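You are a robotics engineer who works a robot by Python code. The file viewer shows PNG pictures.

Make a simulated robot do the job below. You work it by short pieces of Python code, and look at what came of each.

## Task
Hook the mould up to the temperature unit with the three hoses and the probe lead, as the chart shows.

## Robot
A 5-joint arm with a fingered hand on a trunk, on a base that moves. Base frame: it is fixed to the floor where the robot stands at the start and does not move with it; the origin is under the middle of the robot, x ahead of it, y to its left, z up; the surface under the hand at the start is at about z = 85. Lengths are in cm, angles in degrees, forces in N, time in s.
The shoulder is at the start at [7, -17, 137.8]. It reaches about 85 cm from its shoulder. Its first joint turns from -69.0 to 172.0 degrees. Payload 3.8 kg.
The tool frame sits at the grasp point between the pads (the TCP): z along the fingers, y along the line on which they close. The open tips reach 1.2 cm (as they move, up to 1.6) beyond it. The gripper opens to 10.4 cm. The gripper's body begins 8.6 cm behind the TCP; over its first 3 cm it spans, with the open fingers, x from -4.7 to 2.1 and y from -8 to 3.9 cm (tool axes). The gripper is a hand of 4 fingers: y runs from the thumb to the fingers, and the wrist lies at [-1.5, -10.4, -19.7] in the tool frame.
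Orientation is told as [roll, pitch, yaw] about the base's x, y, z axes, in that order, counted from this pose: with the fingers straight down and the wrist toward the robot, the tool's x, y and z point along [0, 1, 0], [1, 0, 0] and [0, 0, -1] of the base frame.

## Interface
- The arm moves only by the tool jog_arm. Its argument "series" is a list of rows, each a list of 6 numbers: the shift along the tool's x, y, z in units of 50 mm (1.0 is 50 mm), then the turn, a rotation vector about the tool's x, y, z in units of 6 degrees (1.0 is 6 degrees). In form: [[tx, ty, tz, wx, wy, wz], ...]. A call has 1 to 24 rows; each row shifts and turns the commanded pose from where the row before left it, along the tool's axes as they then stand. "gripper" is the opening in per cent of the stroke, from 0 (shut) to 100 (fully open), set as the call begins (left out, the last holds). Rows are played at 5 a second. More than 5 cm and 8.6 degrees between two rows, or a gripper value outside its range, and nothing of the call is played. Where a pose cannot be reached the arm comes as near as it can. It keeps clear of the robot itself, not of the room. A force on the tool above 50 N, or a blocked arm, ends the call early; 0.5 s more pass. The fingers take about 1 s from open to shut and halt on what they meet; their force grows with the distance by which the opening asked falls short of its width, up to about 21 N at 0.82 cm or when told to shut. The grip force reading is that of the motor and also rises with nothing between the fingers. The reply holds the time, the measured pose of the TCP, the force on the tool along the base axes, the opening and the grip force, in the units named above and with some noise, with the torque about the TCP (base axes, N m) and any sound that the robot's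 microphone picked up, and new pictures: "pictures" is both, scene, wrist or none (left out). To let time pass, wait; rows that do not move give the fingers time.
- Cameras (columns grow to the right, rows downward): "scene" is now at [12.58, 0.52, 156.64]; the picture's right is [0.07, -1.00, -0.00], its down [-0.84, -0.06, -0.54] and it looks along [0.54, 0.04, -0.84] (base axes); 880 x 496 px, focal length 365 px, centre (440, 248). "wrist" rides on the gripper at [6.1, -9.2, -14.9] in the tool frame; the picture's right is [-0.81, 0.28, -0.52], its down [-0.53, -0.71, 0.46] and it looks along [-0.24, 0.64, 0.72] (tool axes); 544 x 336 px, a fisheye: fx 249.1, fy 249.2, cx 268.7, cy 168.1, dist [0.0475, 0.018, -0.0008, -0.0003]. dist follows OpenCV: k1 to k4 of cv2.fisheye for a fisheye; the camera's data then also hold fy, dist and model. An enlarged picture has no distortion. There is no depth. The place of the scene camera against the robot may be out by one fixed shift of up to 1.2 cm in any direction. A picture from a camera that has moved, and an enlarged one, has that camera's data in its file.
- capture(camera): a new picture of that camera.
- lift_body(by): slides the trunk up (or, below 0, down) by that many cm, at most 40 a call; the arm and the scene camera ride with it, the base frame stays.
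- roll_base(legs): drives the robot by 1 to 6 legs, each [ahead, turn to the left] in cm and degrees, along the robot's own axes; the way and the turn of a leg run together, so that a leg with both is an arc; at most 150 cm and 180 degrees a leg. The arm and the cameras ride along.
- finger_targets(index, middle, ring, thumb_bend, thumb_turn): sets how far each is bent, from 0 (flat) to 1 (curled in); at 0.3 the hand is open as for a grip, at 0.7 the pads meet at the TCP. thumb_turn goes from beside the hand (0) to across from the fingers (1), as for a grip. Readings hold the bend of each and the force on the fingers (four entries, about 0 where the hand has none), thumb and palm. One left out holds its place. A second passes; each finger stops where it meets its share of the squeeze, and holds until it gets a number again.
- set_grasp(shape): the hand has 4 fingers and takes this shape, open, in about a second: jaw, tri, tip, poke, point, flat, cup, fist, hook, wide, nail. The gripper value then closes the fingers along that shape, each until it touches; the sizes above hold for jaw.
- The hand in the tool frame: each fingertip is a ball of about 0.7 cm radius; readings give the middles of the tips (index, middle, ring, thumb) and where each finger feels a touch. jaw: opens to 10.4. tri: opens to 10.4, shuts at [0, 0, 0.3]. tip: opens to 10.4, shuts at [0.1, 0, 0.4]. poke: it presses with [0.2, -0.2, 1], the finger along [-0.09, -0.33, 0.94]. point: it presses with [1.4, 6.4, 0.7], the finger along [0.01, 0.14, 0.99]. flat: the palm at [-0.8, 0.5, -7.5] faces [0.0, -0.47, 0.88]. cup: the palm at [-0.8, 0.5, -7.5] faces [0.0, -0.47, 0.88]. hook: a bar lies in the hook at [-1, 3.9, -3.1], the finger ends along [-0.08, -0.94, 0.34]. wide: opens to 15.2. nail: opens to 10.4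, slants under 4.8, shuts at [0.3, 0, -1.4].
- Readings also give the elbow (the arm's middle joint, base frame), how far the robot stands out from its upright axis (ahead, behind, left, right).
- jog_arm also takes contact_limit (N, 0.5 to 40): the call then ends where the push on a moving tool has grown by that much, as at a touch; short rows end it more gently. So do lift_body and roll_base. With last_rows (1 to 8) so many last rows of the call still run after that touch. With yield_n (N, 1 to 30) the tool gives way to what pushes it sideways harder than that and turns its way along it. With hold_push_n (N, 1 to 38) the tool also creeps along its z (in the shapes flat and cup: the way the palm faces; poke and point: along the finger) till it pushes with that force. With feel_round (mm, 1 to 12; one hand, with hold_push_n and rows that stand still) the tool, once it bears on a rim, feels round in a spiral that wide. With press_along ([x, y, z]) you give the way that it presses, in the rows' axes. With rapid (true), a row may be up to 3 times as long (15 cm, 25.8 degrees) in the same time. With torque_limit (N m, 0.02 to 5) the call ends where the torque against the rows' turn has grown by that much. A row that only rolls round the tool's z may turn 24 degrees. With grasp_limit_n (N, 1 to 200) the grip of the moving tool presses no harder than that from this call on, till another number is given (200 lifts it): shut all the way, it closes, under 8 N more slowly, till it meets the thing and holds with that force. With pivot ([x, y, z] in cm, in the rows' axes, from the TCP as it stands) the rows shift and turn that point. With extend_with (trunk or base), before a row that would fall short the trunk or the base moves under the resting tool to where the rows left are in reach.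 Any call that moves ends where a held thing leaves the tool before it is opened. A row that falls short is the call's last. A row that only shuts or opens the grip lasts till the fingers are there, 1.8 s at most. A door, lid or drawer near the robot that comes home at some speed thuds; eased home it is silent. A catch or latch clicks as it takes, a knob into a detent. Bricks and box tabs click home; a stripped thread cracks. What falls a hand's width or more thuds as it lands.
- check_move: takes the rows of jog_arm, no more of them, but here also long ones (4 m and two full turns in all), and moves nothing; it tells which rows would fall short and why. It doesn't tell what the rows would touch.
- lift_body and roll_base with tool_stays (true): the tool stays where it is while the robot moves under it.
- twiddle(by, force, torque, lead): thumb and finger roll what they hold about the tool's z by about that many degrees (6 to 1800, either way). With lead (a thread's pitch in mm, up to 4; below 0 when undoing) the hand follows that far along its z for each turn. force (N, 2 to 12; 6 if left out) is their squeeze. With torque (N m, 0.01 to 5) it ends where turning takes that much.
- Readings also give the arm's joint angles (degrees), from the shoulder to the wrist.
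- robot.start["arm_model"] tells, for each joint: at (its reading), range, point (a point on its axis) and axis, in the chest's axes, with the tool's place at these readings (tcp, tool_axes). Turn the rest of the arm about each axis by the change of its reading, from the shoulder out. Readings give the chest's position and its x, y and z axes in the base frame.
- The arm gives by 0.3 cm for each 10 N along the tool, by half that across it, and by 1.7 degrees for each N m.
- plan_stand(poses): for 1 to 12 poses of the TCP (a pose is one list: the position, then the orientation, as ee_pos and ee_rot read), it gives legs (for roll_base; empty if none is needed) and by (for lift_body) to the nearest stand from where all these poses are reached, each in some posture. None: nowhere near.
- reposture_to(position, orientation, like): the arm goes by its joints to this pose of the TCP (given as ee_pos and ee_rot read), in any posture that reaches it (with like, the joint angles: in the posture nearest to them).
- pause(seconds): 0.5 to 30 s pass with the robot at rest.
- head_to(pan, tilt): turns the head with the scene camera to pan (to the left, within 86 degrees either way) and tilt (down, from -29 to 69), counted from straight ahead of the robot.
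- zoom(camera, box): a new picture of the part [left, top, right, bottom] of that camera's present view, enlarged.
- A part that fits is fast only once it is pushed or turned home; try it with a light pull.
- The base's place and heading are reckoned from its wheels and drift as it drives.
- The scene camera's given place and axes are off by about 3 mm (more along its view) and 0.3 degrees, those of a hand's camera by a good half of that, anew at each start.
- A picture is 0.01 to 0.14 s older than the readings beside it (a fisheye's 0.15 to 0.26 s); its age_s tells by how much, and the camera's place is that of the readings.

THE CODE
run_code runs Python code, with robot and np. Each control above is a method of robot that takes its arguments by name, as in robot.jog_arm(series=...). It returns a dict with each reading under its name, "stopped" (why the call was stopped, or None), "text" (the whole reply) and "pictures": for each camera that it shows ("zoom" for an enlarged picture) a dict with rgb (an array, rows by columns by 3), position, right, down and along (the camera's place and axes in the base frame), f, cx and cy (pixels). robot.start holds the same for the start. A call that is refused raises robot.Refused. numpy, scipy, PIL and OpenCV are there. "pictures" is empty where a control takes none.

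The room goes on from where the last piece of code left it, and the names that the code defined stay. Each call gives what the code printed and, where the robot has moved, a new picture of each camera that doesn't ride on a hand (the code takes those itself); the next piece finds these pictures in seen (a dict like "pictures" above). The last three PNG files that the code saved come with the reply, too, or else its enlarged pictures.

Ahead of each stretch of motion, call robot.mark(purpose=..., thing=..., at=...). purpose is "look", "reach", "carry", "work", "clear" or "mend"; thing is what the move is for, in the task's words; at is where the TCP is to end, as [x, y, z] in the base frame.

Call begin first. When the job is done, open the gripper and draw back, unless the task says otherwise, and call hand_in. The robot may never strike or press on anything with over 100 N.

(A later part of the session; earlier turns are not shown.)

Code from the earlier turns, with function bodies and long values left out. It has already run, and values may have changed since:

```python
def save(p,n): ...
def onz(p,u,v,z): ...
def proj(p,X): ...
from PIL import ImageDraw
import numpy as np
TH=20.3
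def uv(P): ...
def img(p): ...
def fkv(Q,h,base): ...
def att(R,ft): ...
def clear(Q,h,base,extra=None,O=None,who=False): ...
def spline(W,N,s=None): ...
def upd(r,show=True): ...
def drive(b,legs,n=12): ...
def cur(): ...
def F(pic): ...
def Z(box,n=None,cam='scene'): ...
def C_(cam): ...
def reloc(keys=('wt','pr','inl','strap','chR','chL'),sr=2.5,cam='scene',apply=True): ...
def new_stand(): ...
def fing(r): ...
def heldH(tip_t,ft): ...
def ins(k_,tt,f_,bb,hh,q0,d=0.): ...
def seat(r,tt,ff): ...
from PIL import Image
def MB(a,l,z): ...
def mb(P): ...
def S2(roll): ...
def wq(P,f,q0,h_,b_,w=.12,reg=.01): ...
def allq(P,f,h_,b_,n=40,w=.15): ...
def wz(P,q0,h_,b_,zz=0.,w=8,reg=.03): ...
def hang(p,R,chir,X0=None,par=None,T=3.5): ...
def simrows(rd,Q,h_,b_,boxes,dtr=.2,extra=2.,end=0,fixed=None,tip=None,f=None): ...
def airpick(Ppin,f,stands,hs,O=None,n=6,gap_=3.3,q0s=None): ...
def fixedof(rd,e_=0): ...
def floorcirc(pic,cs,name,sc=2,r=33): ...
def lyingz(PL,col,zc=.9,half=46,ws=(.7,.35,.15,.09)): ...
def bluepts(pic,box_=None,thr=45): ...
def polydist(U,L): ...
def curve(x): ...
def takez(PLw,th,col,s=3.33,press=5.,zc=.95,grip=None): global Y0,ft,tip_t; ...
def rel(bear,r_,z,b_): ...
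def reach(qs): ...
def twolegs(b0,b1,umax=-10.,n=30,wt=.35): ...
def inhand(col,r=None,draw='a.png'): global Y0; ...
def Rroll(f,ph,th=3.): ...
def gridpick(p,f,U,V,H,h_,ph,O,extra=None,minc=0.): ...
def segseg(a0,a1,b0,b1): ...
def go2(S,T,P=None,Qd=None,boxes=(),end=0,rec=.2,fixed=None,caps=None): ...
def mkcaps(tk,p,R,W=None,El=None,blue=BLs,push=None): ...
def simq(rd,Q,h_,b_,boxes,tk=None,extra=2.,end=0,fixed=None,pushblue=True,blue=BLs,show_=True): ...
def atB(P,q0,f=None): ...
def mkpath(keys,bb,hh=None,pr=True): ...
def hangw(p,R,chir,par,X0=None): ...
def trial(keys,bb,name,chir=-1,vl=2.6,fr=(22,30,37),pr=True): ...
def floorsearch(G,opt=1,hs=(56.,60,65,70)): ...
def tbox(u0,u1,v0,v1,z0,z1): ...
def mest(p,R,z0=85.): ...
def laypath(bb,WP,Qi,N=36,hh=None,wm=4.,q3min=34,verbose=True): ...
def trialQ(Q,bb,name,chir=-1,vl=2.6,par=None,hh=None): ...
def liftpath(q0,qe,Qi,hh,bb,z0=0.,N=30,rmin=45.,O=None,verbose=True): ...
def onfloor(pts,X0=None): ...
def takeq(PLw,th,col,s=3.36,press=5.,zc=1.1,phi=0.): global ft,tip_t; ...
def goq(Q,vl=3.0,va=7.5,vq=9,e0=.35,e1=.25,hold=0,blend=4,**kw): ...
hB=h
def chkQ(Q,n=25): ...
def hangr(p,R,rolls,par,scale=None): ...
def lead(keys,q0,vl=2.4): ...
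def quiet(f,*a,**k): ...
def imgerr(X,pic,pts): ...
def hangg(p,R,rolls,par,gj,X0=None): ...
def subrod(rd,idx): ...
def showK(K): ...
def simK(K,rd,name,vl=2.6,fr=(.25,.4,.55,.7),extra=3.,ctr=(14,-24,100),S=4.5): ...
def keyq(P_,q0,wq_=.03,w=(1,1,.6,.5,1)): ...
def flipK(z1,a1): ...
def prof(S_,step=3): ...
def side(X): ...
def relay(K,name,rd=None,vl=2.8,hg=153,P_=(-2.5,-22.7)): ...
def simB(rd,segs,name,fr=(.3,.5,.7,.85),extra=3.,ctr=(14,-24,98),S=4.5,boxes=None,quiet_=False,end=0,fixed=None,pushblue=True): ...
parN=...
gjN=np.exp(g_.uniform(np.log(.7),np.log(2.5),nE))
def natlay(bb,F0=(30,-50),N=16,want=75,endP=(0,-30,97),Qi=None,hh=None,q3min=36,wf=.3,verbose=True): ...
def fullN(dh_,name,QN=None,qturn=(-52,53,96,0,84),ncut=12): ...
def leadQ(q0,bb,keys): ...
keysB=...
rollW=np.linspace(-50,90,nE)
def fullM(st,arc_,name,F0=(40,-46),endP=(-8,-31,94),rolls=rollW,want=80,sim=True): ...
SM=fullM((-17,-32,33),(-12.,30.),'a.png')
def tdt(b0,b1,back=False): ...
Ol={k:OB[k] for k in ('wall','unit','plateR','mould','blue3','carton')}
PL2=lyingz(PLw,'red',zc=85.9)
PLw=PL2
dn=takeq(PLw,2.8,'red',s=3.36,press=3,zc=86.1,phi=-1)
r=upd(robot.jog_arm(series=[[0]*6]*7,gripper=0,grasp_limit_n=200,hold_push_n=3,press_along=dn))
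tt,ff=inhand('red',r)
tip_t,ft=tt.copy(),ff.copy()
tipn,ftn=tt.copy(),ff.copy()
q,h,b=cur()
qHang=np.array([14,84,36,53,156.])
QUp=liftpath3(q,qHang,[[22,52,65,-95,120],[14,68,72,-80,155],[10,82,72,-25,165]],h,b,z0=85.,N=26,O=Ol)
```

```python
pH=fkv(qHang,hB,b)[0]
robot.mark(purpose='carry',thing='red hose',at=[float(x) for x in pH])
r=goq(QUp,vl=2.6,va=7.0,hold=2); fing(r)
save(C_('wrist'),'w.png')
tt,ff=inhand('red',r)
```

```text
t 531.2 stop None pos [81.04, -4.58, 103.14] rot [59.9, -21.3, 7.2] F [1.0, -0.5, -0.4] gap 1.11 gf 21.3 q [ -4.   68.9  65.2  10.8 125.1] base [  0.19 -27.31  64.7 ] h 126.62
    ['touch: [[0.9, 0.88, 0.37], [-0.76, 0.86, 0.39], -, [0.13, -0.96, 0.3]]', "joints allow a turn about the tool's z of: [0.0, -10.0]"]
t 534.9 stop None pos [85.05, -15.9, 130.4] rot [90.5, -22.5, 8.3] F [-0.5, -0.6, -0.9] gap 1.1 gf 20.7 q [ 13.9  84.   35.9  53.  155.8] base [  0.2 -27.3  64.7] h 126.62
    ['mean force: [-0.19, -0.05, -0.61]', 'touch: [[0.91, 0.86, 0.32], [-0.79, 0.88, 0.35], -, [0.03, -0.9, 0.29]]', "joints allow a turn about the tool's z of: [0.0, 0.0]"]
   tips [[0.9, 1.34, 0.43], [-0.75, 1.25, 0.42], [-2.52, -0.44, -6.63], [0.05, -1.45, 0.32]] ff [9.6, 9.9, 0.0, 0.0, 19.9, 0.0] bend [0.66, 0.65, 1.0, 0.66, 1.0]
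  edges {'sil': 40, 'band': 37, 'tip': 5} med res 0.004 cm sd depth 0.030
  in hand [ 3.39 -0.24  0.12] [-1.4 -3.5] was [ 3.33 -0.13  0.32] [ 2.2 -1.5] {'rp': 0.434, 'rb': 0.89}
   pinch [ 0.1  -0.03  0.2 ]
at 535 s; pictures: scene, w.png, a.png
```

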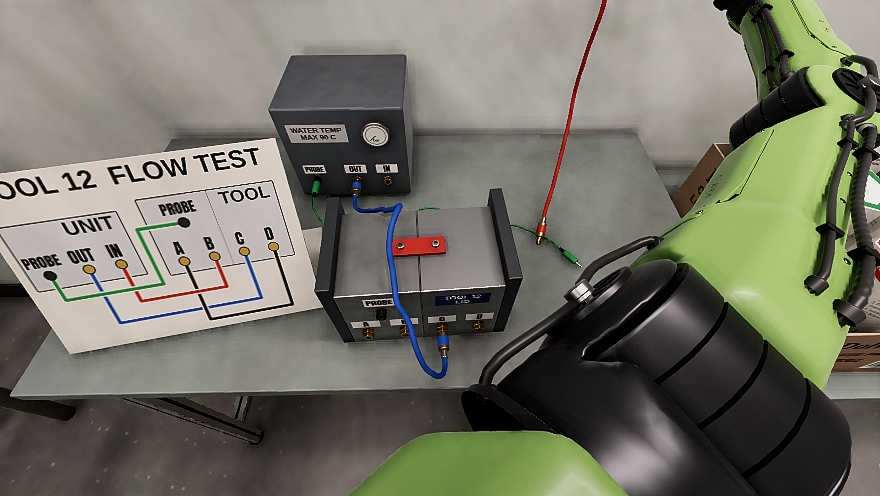

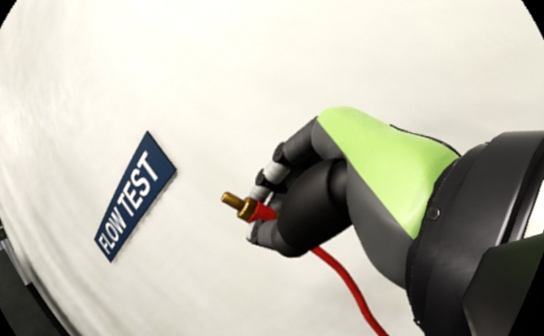

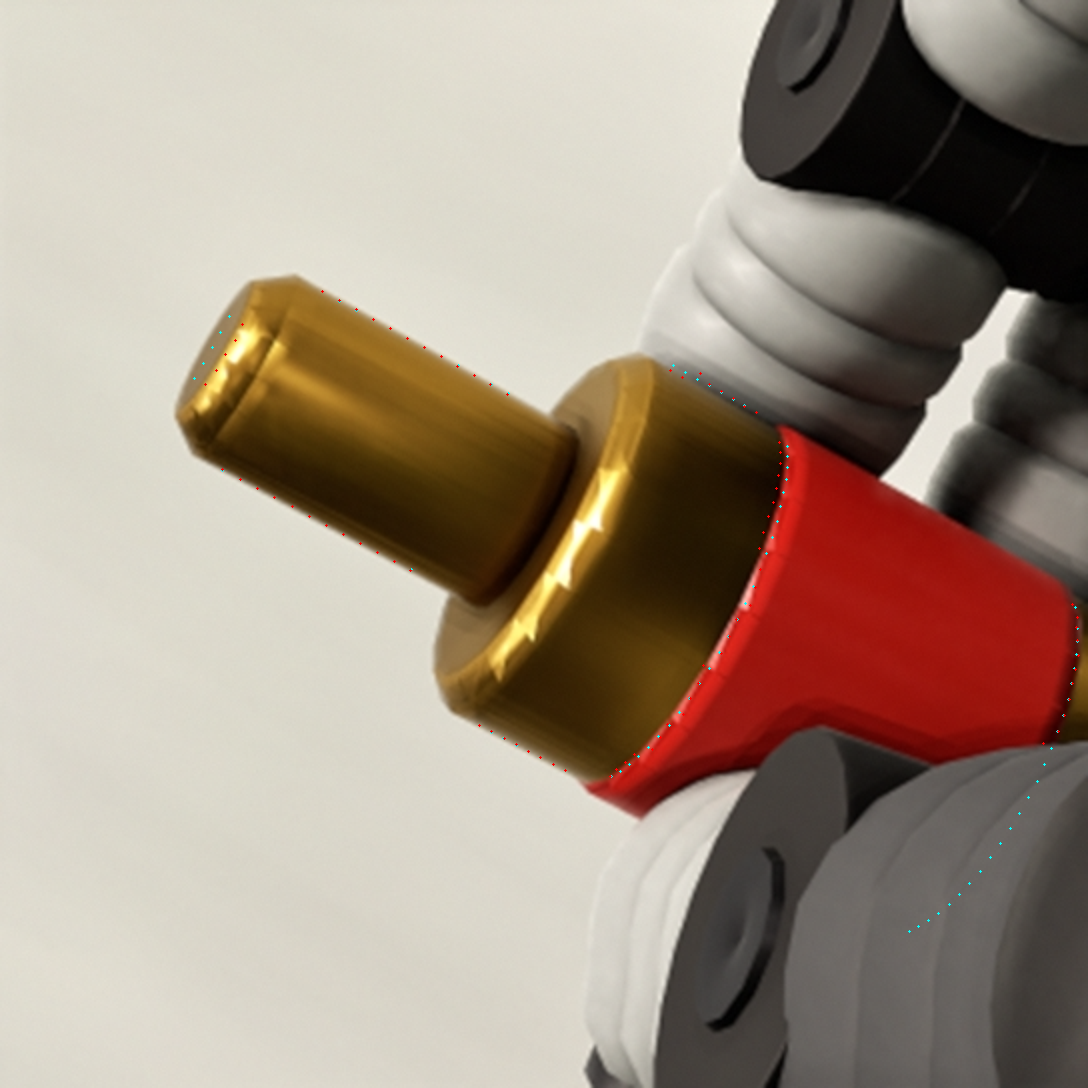

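```python
sc=C_('scene'); z=Z([490,190,630,290],'a.png')
for nm,(u,v) in dict(red=(538,244),green=(582,266)).items():
    P=onz(F(sc),u,v,85.5); print(nm,P.round(1),mb(P).round(1),uv(P).round(1))
q,h,b=cur(); print(uv(b),b[2]-TH)
for arc_ in ([-8.5,-5],[-9,-5]):
    b1=drive(b,[arc_],1)[-1]; print(uv(b1),b1[2]-TH, mb(fkv(q,hB,b1)[0]).round(1))
print(keysB)
print([ (np.array(x).round(0).tolist()) for x in SM[0][0]] if isinstance(SM[0],tuple) else SM[0])
```

```text
red [ 57.7 -27.   85.5] [ 19.4 -27.1  85.5] [ 44.8 -45.4]
green [ 55.2 -36.1  85.5] [ 13.6 -34.4  85.5] [ 39.3 -53. ]
[-10.01 -26.85] 38.188112165016165
[-16.91 -31.8 ] 33.188112165016165 [ 35.1 -48.9 151.2]
[-17.31 -32.1 ] 33.188112165016165 [ 34.6 -49.2 151.2]
[((-8, -17, 91.5), array([-0.73,  0.66,  0.17]), 0.08), ((-12.3, -10, 91.5), array([-0.44,  0.89,  0.1 ]), 0.08), ((-14, -3.5, 91.5), array([-0.03,  1.  ,  0.09]), 0.1), ((-12.4, 1.8, 91.2), array([0.41, 0.91, 0.05]), 0.12), ((-8.2, 3.6, 90.4), array([0.81, 0.59, 0.02]), 0.15), ((-5.8, 1.8, 89.9), array([0.91, 0.42, 0.  ]), 0.15)]
[[ 13.86  83.88  36.    52.95 155.75]
 [ 10.06  82.51  41.56  52.6  152.4 ]
 [  6.2   81.35  46.7   53.36 149.1 ]
 [  2.1   80.47  51.12  55.88 145.87]
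 [ -2.38  79.77  54.89  59.92 142.96]
 [ -7.29  79.23  58.35  64.78 139.65]
 [-12.65  78.66  61.79  69.76 135.45]
 [-18.49  77.94  65.36  74.19 129.9 ]
 [-24.75  76.93  69.09  77.48 122.79]
 [-31.28  75.48  72.86  79.16 114.36]
 [-37.83  73.45  76.54  78.87 105.15]
 [-43.98  70.82  80.02  76.44  95.76]
 [-49.33  67.63  83.17  71.91  86.91]
 [-53.48  64.    85.8   65.57  79.24]
 [-56.15  60.17  87.65  57.87  73.15]
 [-57.45  56.21  88.92  49.23  68.56]
 [-57.66  52.17  89.86  39.86  64.95]
 [-57.06  48.1   90.66  29.9   61.75]]
at 535 s; pictures: a.png
```

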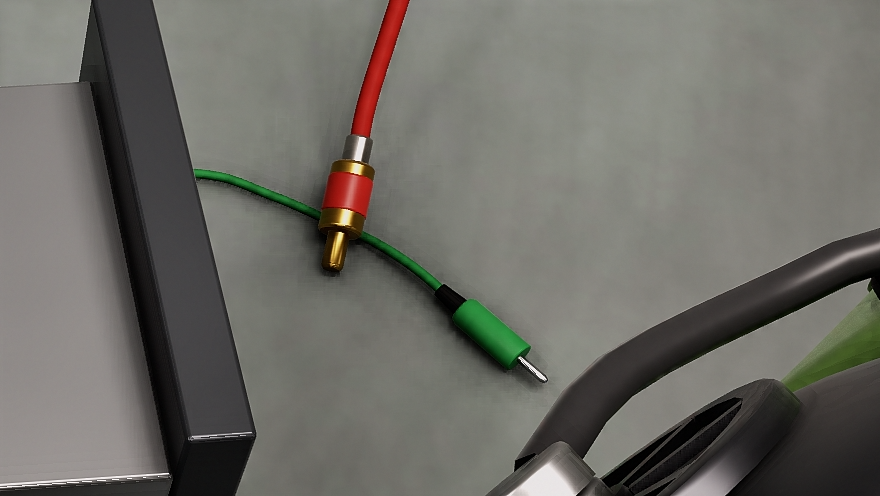

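```python
r=upd(robot.lift_body(by=float(hB-h),contact_limit=8)); fing(r)
save(C_('wrist'),'w.png')
```

```text
t 548.4 stop None pos [85.01, -16.09, 151.25] rot [90.6, -22.5, 8.3] F [-0.4, 0.4, -1.8] gap 1.02 gf 21.0 q [ 13.9  84.2  36.   53.  156. ] base [  0.21 -27.3   64.7 ] h 147.28
    ['touch: [[0.86, 0.75, 0.44], [-0.91, 0.84, 0.31], -, [0.07, -1.01, 0.3]]']
   tips [[0.92, 1.24, 0.31], [-0.87, 1.18, 0.44], [-2.52, -0.44, -6.63], [0.09, -1.32, 0.3]] ff [10.0, 9.1, 0.0, 0.0, 19.5, 0.0] bend [0.66, 0.67, 1.0, 0.66, 1.0]
at 549 s; pictures: scene, w.png
```

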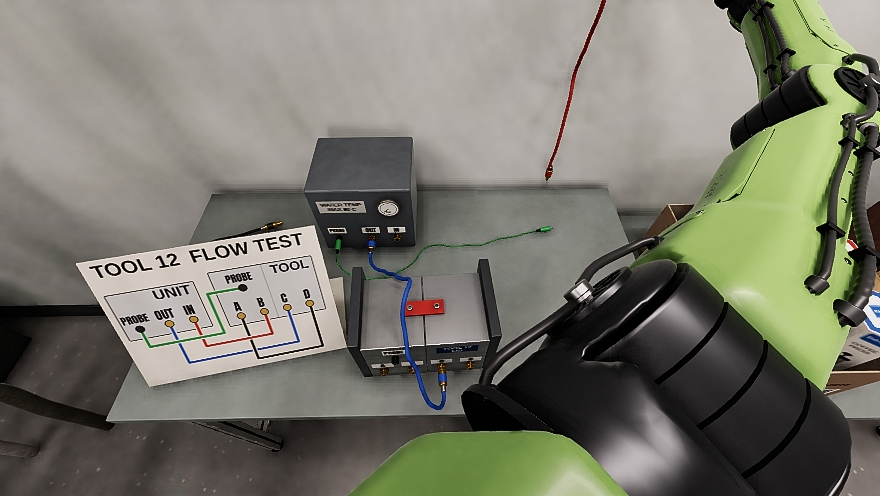

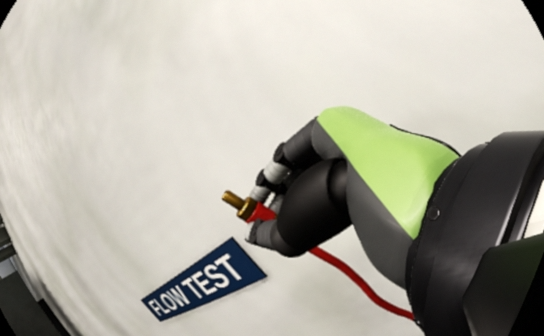

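```python
sc=C_('scene')
for nm,(u,v) in dict(green=(553,228),lead=(500,238),lead2=(430,247)).items():
    P=onz(F(sc),u,v,85.5); print(nm,P.round(1),mb(P).round(1),uv(P).round(1))
robot.mark(purpose='carry',thing='red hose',at=[float(x) for x in MB(35,-49,151)])
r=upd(robot.roll_base(legs=[[-8.5,-5.1]])); new_stand(); reloc(sr=3.5)
q,h,b=cur(); print(uv(b),b[2]-TH,mb(fkv(q,h,b)[0]))
save(C_('wrist'),'w.png')
```

```text
green [ 80.7 -31.8  85.5] [ 38.8 -40.4  85.5] [ 64.7 -57.8]
lead [ 72.5 -18.5  85.5] [ 36.3 -24.9  85.5] [ 61.6 -42.5]
lead2 [63.4 -1.2 85.5] [34.7 -5.5 85.5] [ 59.  -23.1]
t 554.0 stop None pos [81.82, -30.89, 151.13] rot [90.5, -22.6, 3.4] F [-0.1, 0.1, 0.0] gap 1.02 gf 20.9 q [ 13.9  84.2  36.   52.9 156. ] base [ -3.76 -34.83  59.7 ] h 147.2
    ['touch: [[0.81, 0.83, 0.36], [-0.9, 0.85, 0.37], -, [-0.03, -0.89, 0.32]]']
   wt 0.97 0.06 0.1;   pr 0.96 0.06 0.06;   inl 0.99 0.06 0.14;   strap 0.7 0.06 0.06;   chR 0.97 0.06 0.06;   chL 0.98 0.06 0.02;
 drift [-0.97 -0.84 -6.14] res 0.03 6
[-16.81 -31.81] 33.2584464022745 [ 35.2 -48.8 151.2]
at 556 s; pictures: scene, w.png
```

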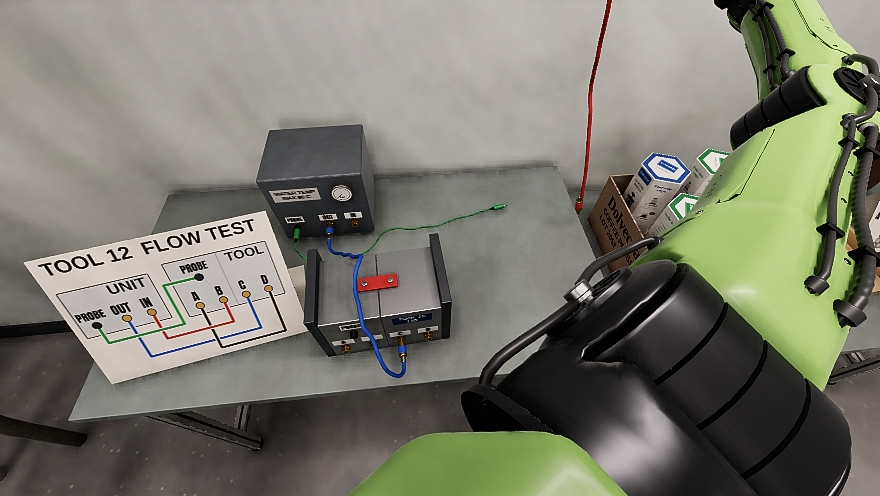

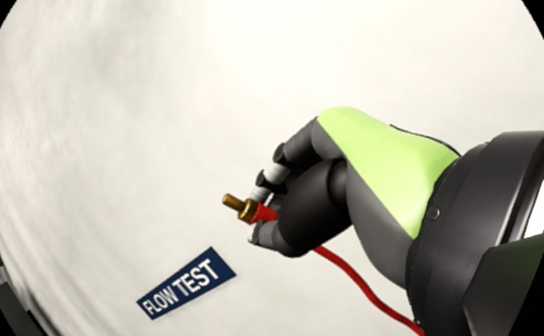

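```python
import time
sc=C_('scene')
def redpix(sc):
    I=np.asarray(sc['rgb']).astype(float); m=(I[...,0]>90)&(I[...,0]>2.5*I[...,1])&(I[...,0]>2.5*I[...,2]); m[:,:480]=0; m[:,680:]=0; m[230:]=0
    v,u=np.nonzero(m); k=v>v.max()-4; return u[k].mean().round(1),v[k].mean().round(1)
for i in range(8): print(redpix(C_('scene')),end=' ')
print(proj(F(sc),MB(35.2,-48.8,96)))
st=(uv(b)[0],uv(b)[1],b[2]-TH)
SM2=fullM(st,[-12,32],'a.png',F0=(35,-49),endP=(-9,-31,94))
print(np.array(SM2[0]).round(0).tolist())
```

```text
(np.float64(528.3), np.float64(176.5)) (np.float64(515.9), np.float64(162.7)) (np.float64(535.2), np.float64(178.8)) (np.float64(566.8), np.float64(201.4)) (np.float64(569.9), np.float64(205.2)) (np.float64(541.4), np.float64(187.2)) (np.float64(519.4), np.float64(166.7)) (np.float64(527.0), np.float64(171.6)) [[545.91 185.4 ]]
cost 5.8
   [ 10.  87.  36.  54. 158.] [ 35. -49. 151.] [164.7  66.5 -65.4] dist 0 margin -0 My 0.4
   [  4.  84.  46.  55. 151.] [ 34. -41. 144.] [163.3  64.1 -56.2] dist 8 margin 80 My 0.9
   [ -4.  81.  54.  62. 145.] [ 29. -34. 138.] [168.3  62.4 -47.2] dist 16 margin 80 My 1.0
   [-14.  80.  61.  72. 136.] [ 21. -30. 131.] [177.8  60.5 -40.5] dist 23 margin 82 My 1.0
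   [-26.  78.  69.  79. 123.] [ 12. -28. 124.] [-169.1   58.1  -39.9] dist 30 margin 85 My 1.0
   [-39.  74.  76.  80. 105.] [  3. -28. 117.] [-160.7   53.8  -42.8] dist 38 margin 83 My 1.0
   [-50.  68.  83.  72.  87.] [ -4. -28. 111.] [-165.9   47.4  -40.8] dist 44 margin 76 My 1.0
   [-57.  61.  88.  58.  73.] [ -8. -28. 104.] [178.5  39.4 -31.6] dist 48 margin 67 My 1.0
   [-59.  53.  90.  40.  64.] [-10. -30.  97.] [160.7  29.9 -20. ] dist 49 margin 56 My 0.8
   [-59.  48.  91.  30.  61.] [-10. -31.  94.] [152.6  24.5 -14.4] dist 49 margin 51 My 0.6
after arc [-12.5 -20.   94.1] [-175.4   24.5  -14.4] {} [-24.54 -40.79] 65.2584464022745 (array([   6.85,   13.29,   81.1 , -109.02,  150.95]), np.float64(12.5), np.float64(7.745267184337857e-06))
  pitch min [-0.1 -0.4 -0.4 -0.  -0.1 -0.2 -0.1 -0.1 -0.1 -0.1 -0.   0.1 -0.3  0.2  0.  -0.2 -0.  -1.2 -0.4 -1.2] max [1.7 1.8 1.6 1.2 1.2 1.6 1.2 1.2 1.5 1.4 1.3 1.4 1.5 1.3 1.1 1.4 1.7 1.4 1.7 1.4] last [0.6 0.5 0.6 0.6 0.6 0.7 0.6 0.7 1.  0.7 0.8 0.9 0.8 1.1 1.1 0.9 1.6 1.3 1.6 1.4] | yaw max [2.5 3.1 3.  2.5 2.9 3.1 2.5 2.8 3.5 2.9 3.1 2.9 2.8 2.6 2.7 3.3 2.8 2.9 2.6 2.5] last [-1.3 -1.6 -1.6 -1.2 -1.4 -1.7 -1.3 -1.4 -1.8 -1.5 -1.5 -1.6 -1.6 -1.6 -1.5 -1.8 -1.6 -1.8 -1.5 -1.3]
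  other plug [((11, -36, 86), -15, 0), ((12, -35, 86), -11, 0), ((11, -35, 86), -14, 0), ((12, -35, 86), -11, 0), ((13, -35, 86), -7, 0), ((10, -35, 86), -15, 0), ((11, -35, 86), -13, 0), ((13, -35, 86), -10, 0), ((12, -35, 86), -12, 0), ((11, -35, 86), -15, 0), ((13, -35, 86), -8, 0), ((11, -35, 86), -13, 0), ((9, -36, 86), -18, 0), ((11, -36, 86), -16, 0), ((13, -35, 86), -11, 0), ((12, -35, 86), -10, 0), ((10, -27, 86), -9, 0), ((11, -26, 86), -7, 0), ((10, -26, 86), -4, 0), ((0, -21, 86), 5, 0)]
  rows 77 turns [(-68, 132), (-69, 135), (-73, 132), (-66, 135), (-62, 139), (-71, 131), (-73, 133), (-58, 136), (-62, 134), (-72, 132), (-60, 137), (-74, 133), (-79, 129), (-65, 130), (-55, 135), (-64, 136), (102, 138), (102, 138), (103, 145), (107, 155)] 
  knee [[-0.0, -13.0], [-0.0, -13.0], [-0.0, -12.0], [-0.0, -13.0], [-0.0, -13.0], [-1.0, -12.0], [-0.0, -12.0], [-1.0, -13.0], [-1.0, -13.0], [-0.0, -12.0], [-0.0, -13.0], [-0.0, -12.0], [-0.0, -12.0], [-1.0, -13.0], [-1.0, -13.0], [-0.0, -13.0], [-15.0, -21.0], [-15.0, -21.0], [-16.0, -20.0], [-20.0, -14.0]]
[[10.0, 87.0, 36.0, 54.0, 158.0], [7.0, 85.0, 41.0, 54.0, 154.0], [4.0, 84.0, 46.0, 55.0, 151.0], [0.0, 82.0, 50.0, 58.0, 148.0], [-4.0, 81.0, 54.0, 62.0, 145.0], [-9.0, 81.0, 58.0, 67.0, 141.0], [-14.0, 80.0, 61.0, 72.0, 136.0], [-20.0, 79.0, 65.0, 76.0, 130.0], [-26.0, 78.0, 69.0, 79.0, 123.0], [-33.0, 77.0, 73.0, 80.0, 114.0], [-39.0, 74.0, 76.0, 80.0, 105.0], [-45.0, 72.0, 80.0, 77.0, 96.0], [-50.0, 68.0, 83.0, 72.0, 87.0], [-55.0, 65.0, 86.0, 66.0, 79.0], [-57.0, 61.0, 88.0, 58.0, 73.0], [-59.0, 57.0, 89.0, 49.0, 68.0], [-59.0, 53.0, 90.0, 40.0, 64.0], [-59.0, 48.0, 91.0, 30.0, 61.0]]
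at 562 s; pictures: a.png
```

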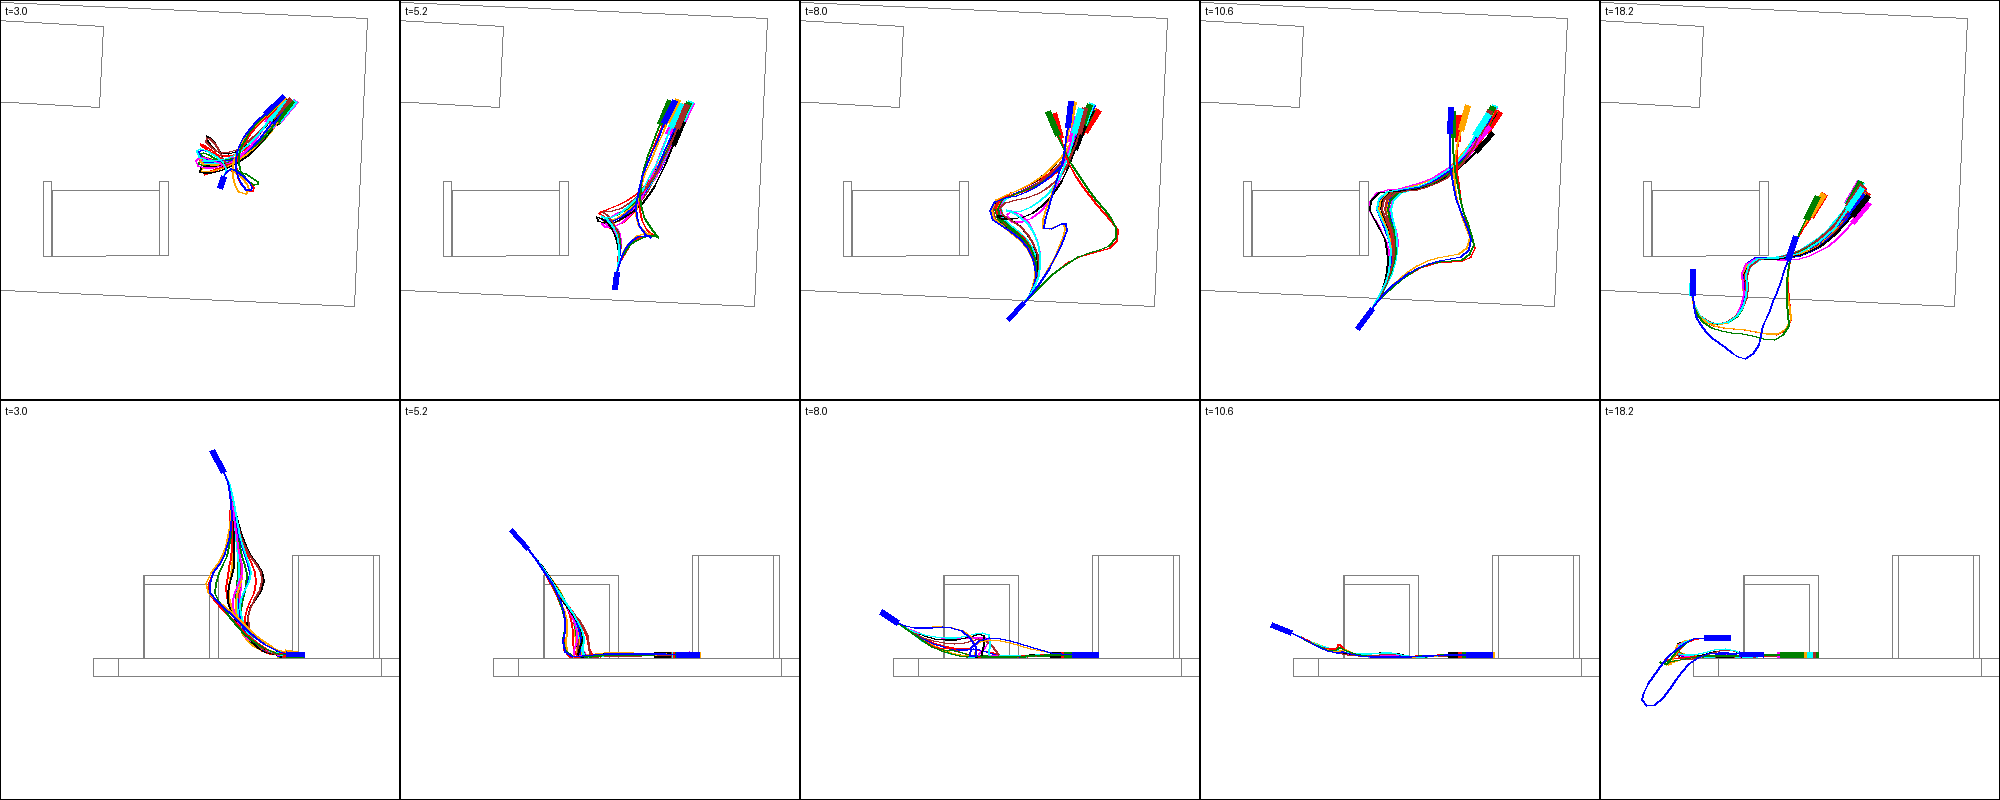

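```python
r=upd(robot.pause(seconds=10))
for i in range(6): print(redpix(C_('scene')),end=' ')
print(rollW,gjN)
q,h,b=cur(); p,R,_=fkv(q,h,b)
sc=C_('scene'); wf=C_('wrist')
rdh=hangg(p,R,rollW,parN,gjN)
X=rdh.X if hasattr(rdh,'X') else rdh.x
print(X.shape)
ims=[]
for pic,s in ((sc,2),(wf,3)):
    im=img(pic).resize((pic['rgb'].shape[1]*s,pic['rgb'].shape[0]*s),Image.BICUBIC); d=ImageDraw.Draw(im)
    for k,col in zip((0,len(X)//4,len(X)//2,3*len(X)//4,len(X)-1),('blue','cyan','yellow','magenta','lime')):
        U=proj(F(pic),X[k])*s
        for u,v in U: d.ellipse([u-2,v-2,u+2,v+2],fill=col)
    ims.append(im)
ims[0].crop((900,0,1400,500)).resize((1000,1000)).save('a.png'); ims[1].save('b.png')
```

```text
t 574.9 stop None pos [81.8, -31.02, 151.16] rot [90.6, -22.6, 3.3] F [-0.4, -0.6, -1.0] gap 0.98 gf 20.5 q [ 13.9  84.2  36.   52.9 156. ] base [ -3.87 -34.85  59.7 ] h 147.32
    ['mean force: [0.0, 0.14, -0.97]', 'touch: [[0.91, 0.83, 0.3], [-0.87, 0.77, 0.37], -, [-0.02, -0.99, 0.29]]']
(np.float64(555.4), np.float64(195.4)) (np.float64(552.8), np.float64(193.2)) (np.float64(539.3), np.float64(183.1)) (np.float64(532.3), np.float64(178.0)) (np.float64(536.8), np.float64(183.3)) (np.float64(549.8), np.float64(192.3)) [-50.   -42.63 -35.26 -27.89 -20.53 -13.16  -5.79   1.58   8.95  16.32  23.68  31.05  38.42  45.79  53.16  60.53  67.89  75.26  82.63  90.  ] [0.84 1.23 1.9  2.19 1.84 0.73 1.11 0.86 2.5  0.84 0.96 1.1  0.76 2.12 1.57 0.86 1.32 0.77 1.52 0.94]
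(3, 20, 25)
Traceback (most recent call last):
  File "code367", line 13, in <module>
    U=proj(F(pic),X[k])*s
      ~~~~^^^^^^^^^^^^^
  File "code4", line 18, in proj
    X=np.atleast_2d(X)-np.array(p['position']); c=np.stack([X@p['right'],X@p['down'],X@p['along']],1)
      ~~~~~~~~~~~~~~~~^~~~~~~~~~~~~~~~~~~~~~~~
ValueError: operands could not be broadcast together with shapes (20,25) (3,)
at 577 s; pictures: scene
```

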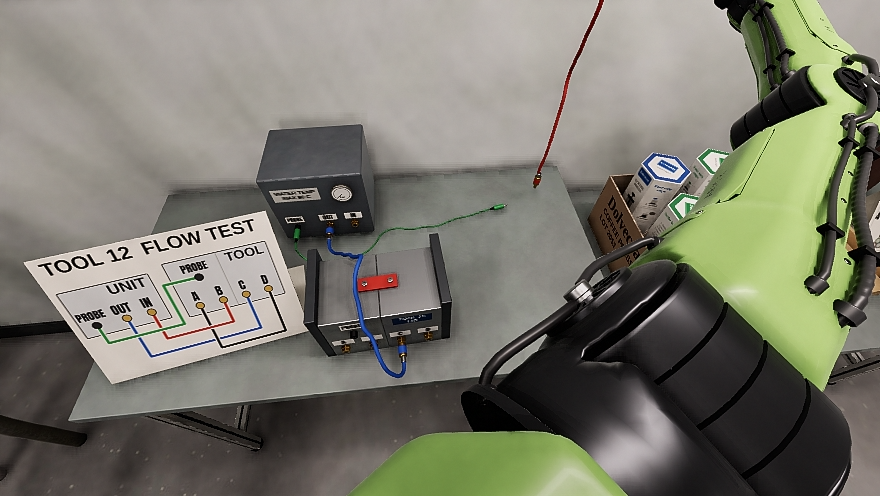

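```python
X=np.moveaxis(rdh.x if hasattr(rdh,'x') else rdh.X,0,-1)
sc=C_('scene'); wf=C_('wrist')
ims=[]
for pic,s in ((sc,4),(wf,3)):
    im=img(pic).resize((pic['rgb'].shape[1]*s,pic['rgb'].shape[0]*s),Image.BICUBIC); d=ImageDraw.Draw(im)
    for k,col in zip((0,len(X)//4,len(X)//2,3*len(X)//4,len(X)-1),('blue','cyan','yellow','magenta','lime')):
        U=proj(F(pic),X[k])*s
        for u,v in U: d.ellipse([u-2,v-2,u+2,v+2],fill=col)
    ims.append(im)
ims[0].crop((1800,0,2800,1000)).save('a.png'); ims[1].save('b.png')
```

```text
at 581 s; pictures: a.png, b.png
```

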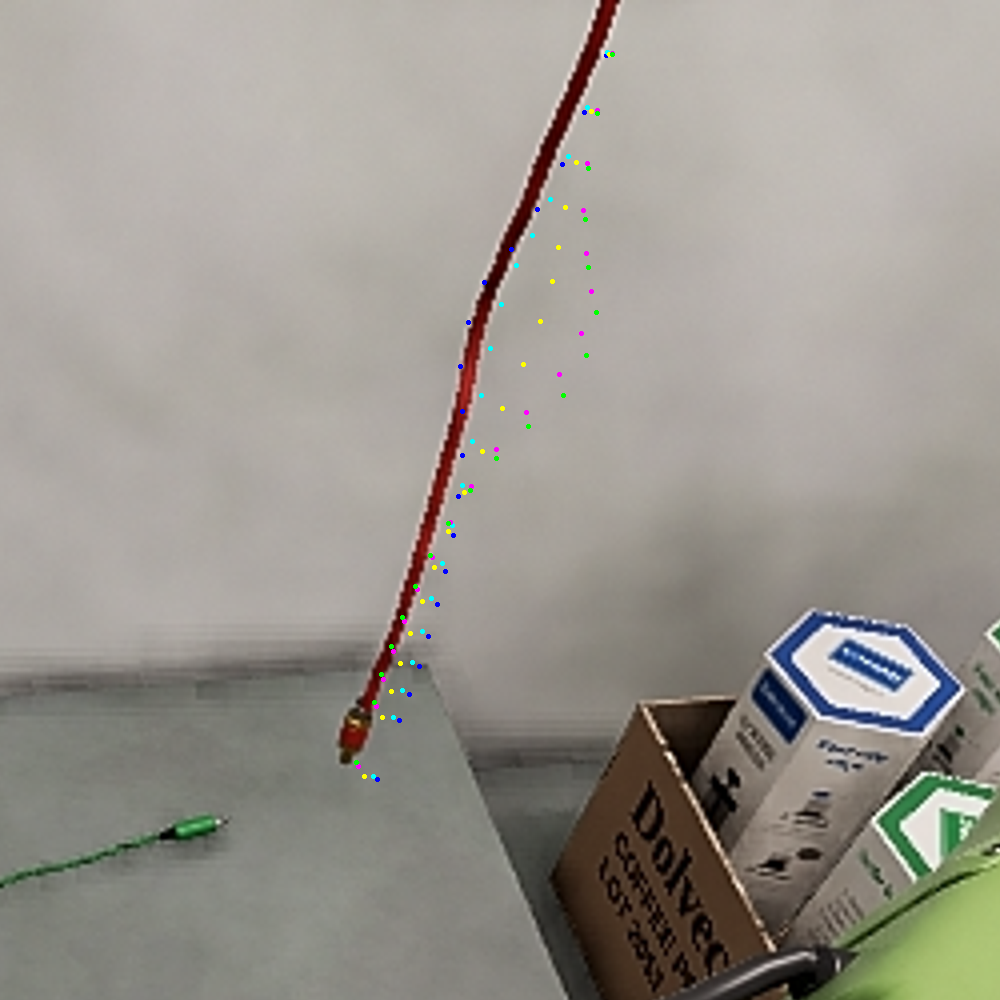

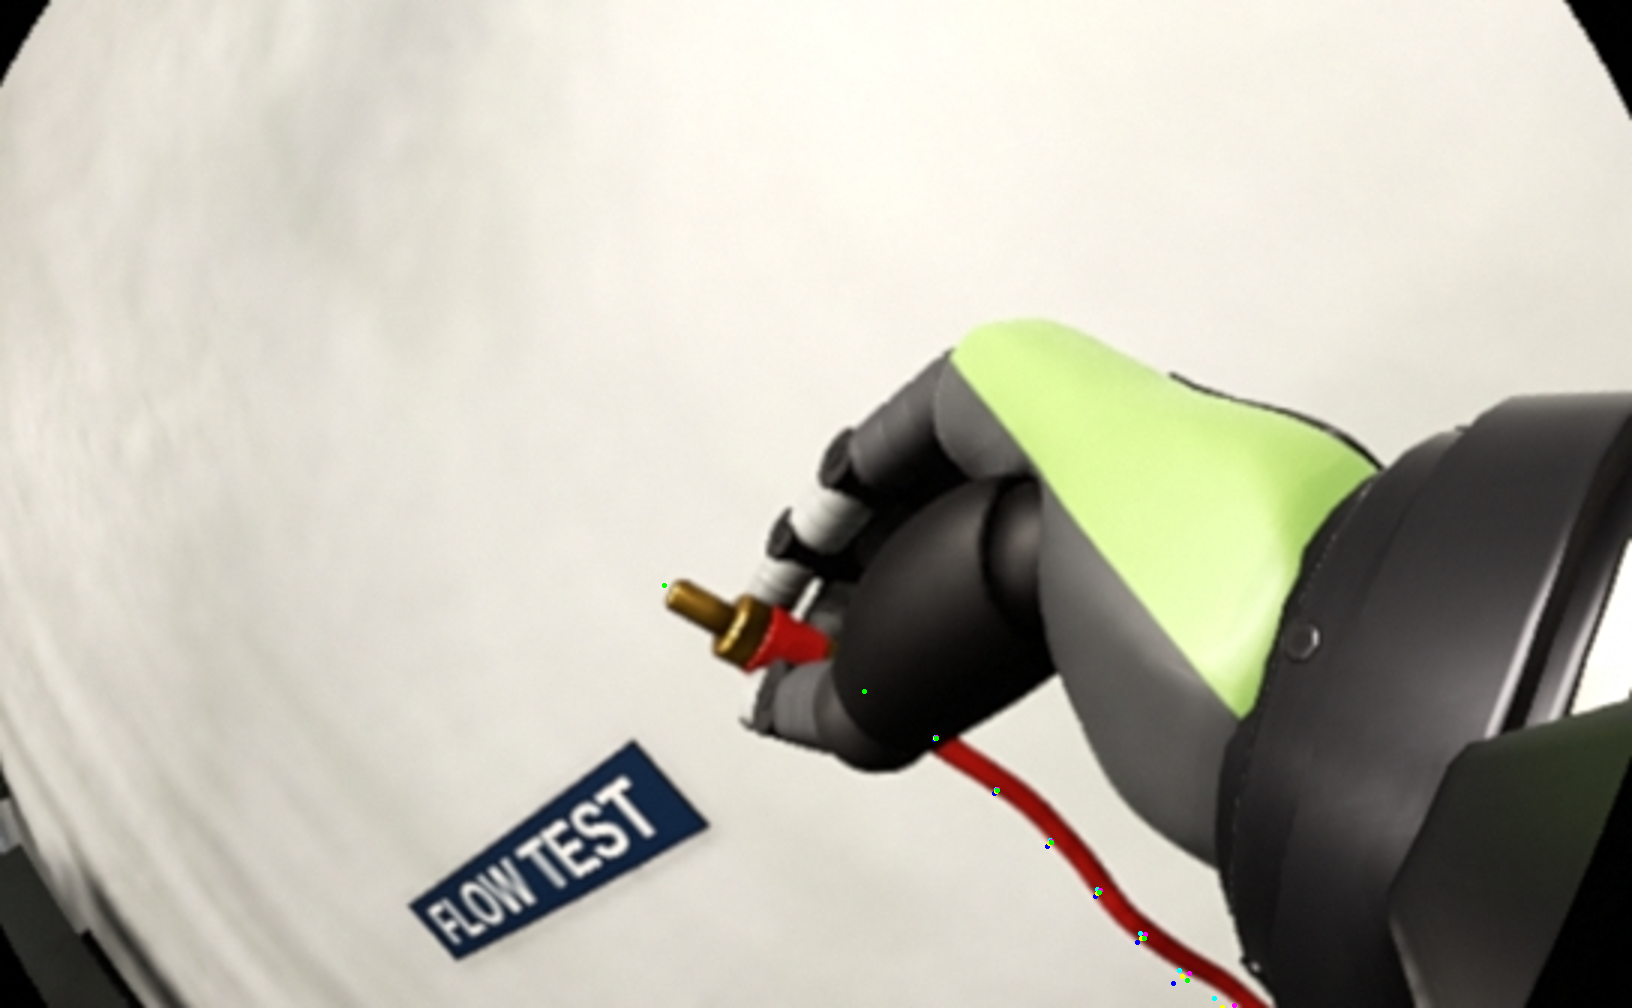

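```python
QN=np.array(SM2[0]); q,h,b=cur()
print(chkQ(QN[1:]), clear(QN,h,b,heldH(tipn,ftn),who=True))
Qs=spline([q]+list(QN[2:-1:2])+[QN[-1]],40)
pe=fkv(QN[-1],h,b)[0]
robot.mark(purpose='carry',thing='red hose',at=[float(x) for x in pe])
r=goq(Qs,vl=2.6,vq=10,hold=2); fing(r)
save(C_('wrist'),'w.png')
tt,ff=inhand('red',r)
```

```text
ok {}
t 588.2 stop None pos [49.63, -24.89, 122.53] rot [67.5, -20.6, 70.5] F [0.1, 0.4, -0.1] gap 0.97 gf 21.2 q [-29.   77.6  71.1  79.5 119. ] base [ -3.9  -34.86  59.7 ] h 147.32
    ['touch: [[0.92, 0.86, 0.28], [-0.9, 0.75, 0.37], -, [-0.04, -0.93, 0.35]]', "joints allow a turn about the tool's z of: [0.0, 0.0]"]
t 591.9 stop None pos [33.19, -37.41, 93.83] rot [27.9, -13.1, 61.0] F [0.7, 0.1, -0.8] gap 0.97 gf 20.9 q [-58.7  48.4  91.2  30.2  60.8] base [ -3.9  -34.85  59.7 ] h 147.32
    ['mean force: [0.39, 0.49, -0.55]', 'touch: [[0.94, 0.81, 0.31], [-0.97, 0.93, 0.46], -, [-0.01, -0.89, 0.34]]', "joints allow a turn about the tool's z of: [0.0, 0.0]"]
   tips [[0.92, 1.24, 0.31], [-0.79, 1.23, 0.39], [-2.52, -0.44, -6.63], [0.01, -1.36, 0.31]] ff [9.4, 9.6, 0.0, 0.0, 19.1, 0.0] bend [0.67, 0.66, 1.0, 0.66, 1.0]
  edges {'sil': 40, 'band': 36, 'tip': 5} med res 0.002 cm sd depth 0.031
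  in hand [ 3.25 -0.12  0.42] [ 0.9 -1.9] was [ 3.33 -0.13  0.32] [ 2.2 -1.5] {'rp': 0.447, 'rb': 0.902}
   pinch [-0.05 -0.02  0.37]
at 592 s; pictures: scene, w.png, a.png
```

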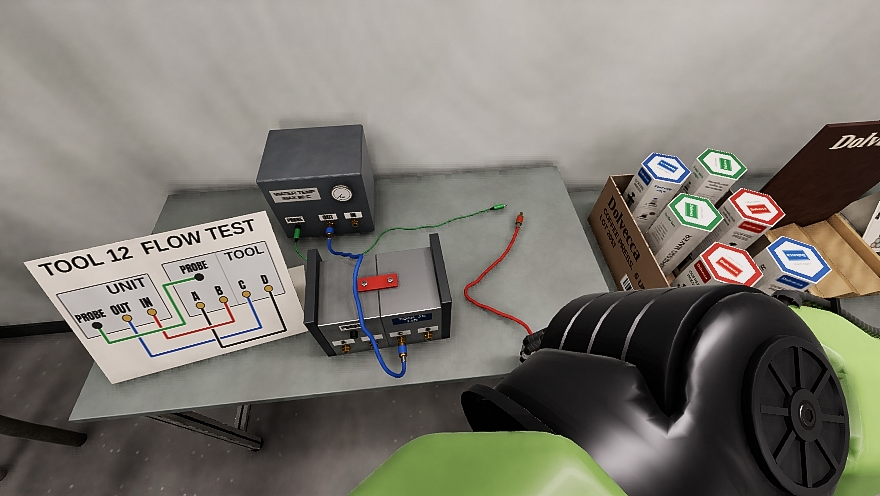

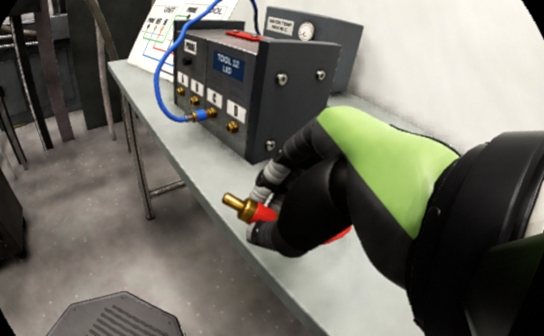

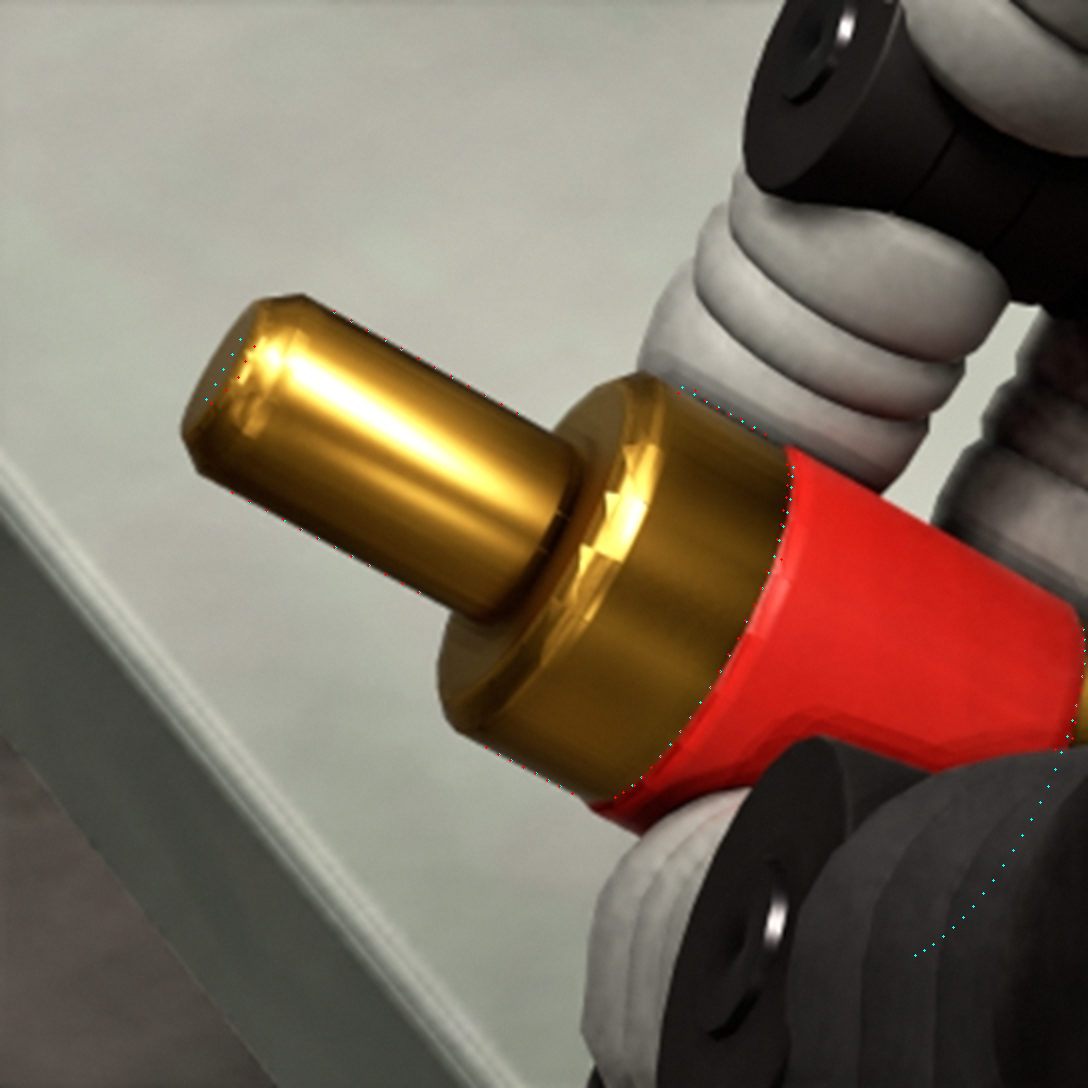

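```python
sc=C_('scene')
for nm,(u,v) in dict(knee=(467,291),tip=(521,211)).items():
    P=onz(F(sc),u,v,85.5); print(nm,P.round(1),mb(P).round(1))
tip_t=(tt+tip_t)/2; ft=(ff+ft)/2; ft/=np.linalg.norm(ft); tipn,ftn=tip_t.copy(),ft.copy()
q,h,b=cur()
for arc_ in ([-12,31.2],[-12,30],[-13,31.2],[-11,31.2],[-14,30]):
    Bs=drive(b,[arc_],12); b2=Bs[-1]; qi,ph,er=ins('B',tipn,ftn,b2,h,[6,21,76,-99,133],d=-1.5); qj,ph2,er2=ins('B',tipn,ftn,b2,h,qi,d=1.6)
    KB=leadQ(q,b2,keysB[1:])
    print(arc_,uv(b2).round(1),round(b2[2]-TH,1),qi.round(0),ph,round(er,3),qj.round(0),round(er2,3),[mb(fkv(q,h,x)[0]).round(0).tolist() for x in Bs[::4]])
    print('   ',clear(spline(KB,30),h,b2,heldH(tipn,ftn),who=True))
```

```text
knee [ 50.  -26.2  85.5] [ 12.6 -23.3  85.5]
tip [ 79.6 -36.3  85.5] [ 36.  -44.1  85.5]
[-12, 31.2] [-24.7 -40.7] 64.5 [   8.   13.   80. -109.  150.] 12.5 0.0 [  12.   15.   73. -108.  148.] 0.0 [[-11.0, -31.0, 94.0], [-11.0, -27.0, 94.0], [-11.0, -24.0, 94.0], [-13.0, -20.0, 94.0]]
    {'table': (3.2, (29, 17)), 'mould': (3.1, (29, 19)), 'plateL': (3.2, (29, 5)), 'sA': (3.8, (28, 19)), 'sB': (1.5, (29, 19)), 'sC': (3.2, (29, 11)), 'sMP': (2.5, (29, 9)), 'pC': (-0.0, (29, 11)), 'blue1': (-2.5, (29, 12)), 'blue2': (-3.1, (29, 4)), 'blue3': (3.0, (29, 5))}
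[-12, 30] [-24.8 -40.6] 63.3 [   8.   13.   81. -108.  149.] 14.2 0.0 [  12.   15.   74. -107.  147.] 0.0 [[-11.0, -31.0, 94.0], [-11.0, -28.0, 94.0], [-12.0, -24.0, 94.0], [-13.0, -21.0, 94.0]]
    {'table': (3.2, (29, 17)), 'mould': (3.1, (29, 19)), 'plateL': (3.6, (29, 5)), 'sA': (3.8, (28, 19)), 'sB': (1.5, (29, 19)), 'sC': (3.2, (29, 11)), 'sMP': (2.5, (29, 9)), 'pC': (-0.1, (29, 11)), 'blue1': (-2.5, (29, 12)), 'blue2': (-3.1, (29, 4)), 'blue3': (2.5, (29, 5))}
[-13, 31.2] [-25.4 -41.4] 64.5 [   9.   13.   78. -109.  150.] 12.7 0.0 [  14.   15.   71. -107.  147.] 0.0 [[-11.0, -31.0, 94.0], [-11.0, -27.0, 94.0], [-12.0, -24.0, 94.0], [-13.0, -21.0, 94.0]]
    {'table': (3.2, (29, 17)), 'mould': (3.1, (29, 19)), 'plateL': (3.2, (29, 5)), 'sA': (3.8, (28, 19)), 'sB': (1.5, (29, 19)), 'sC': (3.2, (29, 11)), 'sMP': (2.5, (29, 9)), 'pC': (-0.0, (29, 11)), 'blue1': (-2.5, (29, 12)), 'blue2': (-3.1, (29, 4)), 'blue3': (2.9, (29, 5))}
[-11, 31.2] [-24.1 -40. ] 64.5 [   6.   13.   83. -110.  150.] 12.4 0.0 [  10.   15.   75. -109.  148.] 0.0 [[-11.0, -31.0, 94.0], [-10.0, -27.0, 94.0], [-11.0, -23.0, 94.0], [-12.0, -20.0, 94.0]]
    {'table': (3.2, (29, 17)), 'mould': (3.1, (29, 19)), 'plateL': (3.1, (29, 5)), 'sA': (3.7, (28, 19)), 'sB': (1.5, (29, 19)), 'sC': (3.2, (29, 11)), 'sMP': (2.5, (29, 9)), 'pC': (0.0, (29, 11)), 'blue1': (-2.5, (29, 12)), 'blue2': (-3.1, (29, 4)), 'blue3': (3.0, (29, 5))}
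[-14, 30] [-26.2 -42.1] 63.3 [  11.   13.   77. -107.  148.] 14.5 0.0 [  15.   15.   69. -105.  146.] 0.0 [[-11.0, -31.0, 94.0], [-11.0, -28.0, 94.0], [-13.0, -25.0, 94.0], [-14.0, -23.0, 94.0]]
    {'table': (3.2, (29, 17)), 'mould': (3.1, (29, 19)), 'plateL': (3.7, (29, 5)), 'sA': (3.8, (28, 19)), 'sB': (1.5, (29, 19)), 'sC': (3.2, (29, 11)), 'sMP': (2.6, (29, 9)), 'pC': (-0.2, (29, 11)), 'blue1': (-2.5, (29, 12)), 'blue2': (-3.1, (29, 4)), 'blue3': (2.3, (29, 5))}
at 592 s; pictures: none, as the robot has not moved
```

```python
b2=drive(b,[[-12,31.2]],1)[-1]
robot.mark(purpose='carry',thing='red hose',at=[float(x) for x in fkv(q,h,b2)[0]])
r=upd(robot.roll_base(legs=[[-12,32]])); fing(r); new_stand()
save(C_('wrist'),'w.png'); reloc(sr=4,apply=False)
```

```text
t 593.7 stop None pos [25.76, -28.93, 94.02] rot [27.9, -13.2, 93.2] F [0.6, -0.5, 0.2] gap 0.97 gf 21.3 q [-58.8  48.3  91.4  30.   60.7] base [ -6.88 -46.36  92.04] h 147.15
    ['touch: [[0.88, 0.73, 0.27], [-0.88, 0.86, 0.41], -, [-0.02, -0.95, 0.32]]']
   tips [[0.92, 1.24, 0.31], [-0.79, 1.23, 0.39], [-2.52, -0.44, -6.63], [0.01, -1.36, 0.31]] ff [9.5, 9.4, 0.0, 0.0, 19.0, 0.0] bend [0.67, 0.66, 1.0, 0.66, 1.0]
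   wt 0.92 -1.24 0.36;   pr 0.95 -1.24 0.4;   inl 0.98 -1.12 0.2;   strap 0.48 -0.8 0.12;   chR 0.96 -1.04 0.24;   chL 0.96 -1.28 0.52;
 drift [-2.42 -0.34 -6.98] res 0.05 5
at 594 s; pictures: scene, w.png
```

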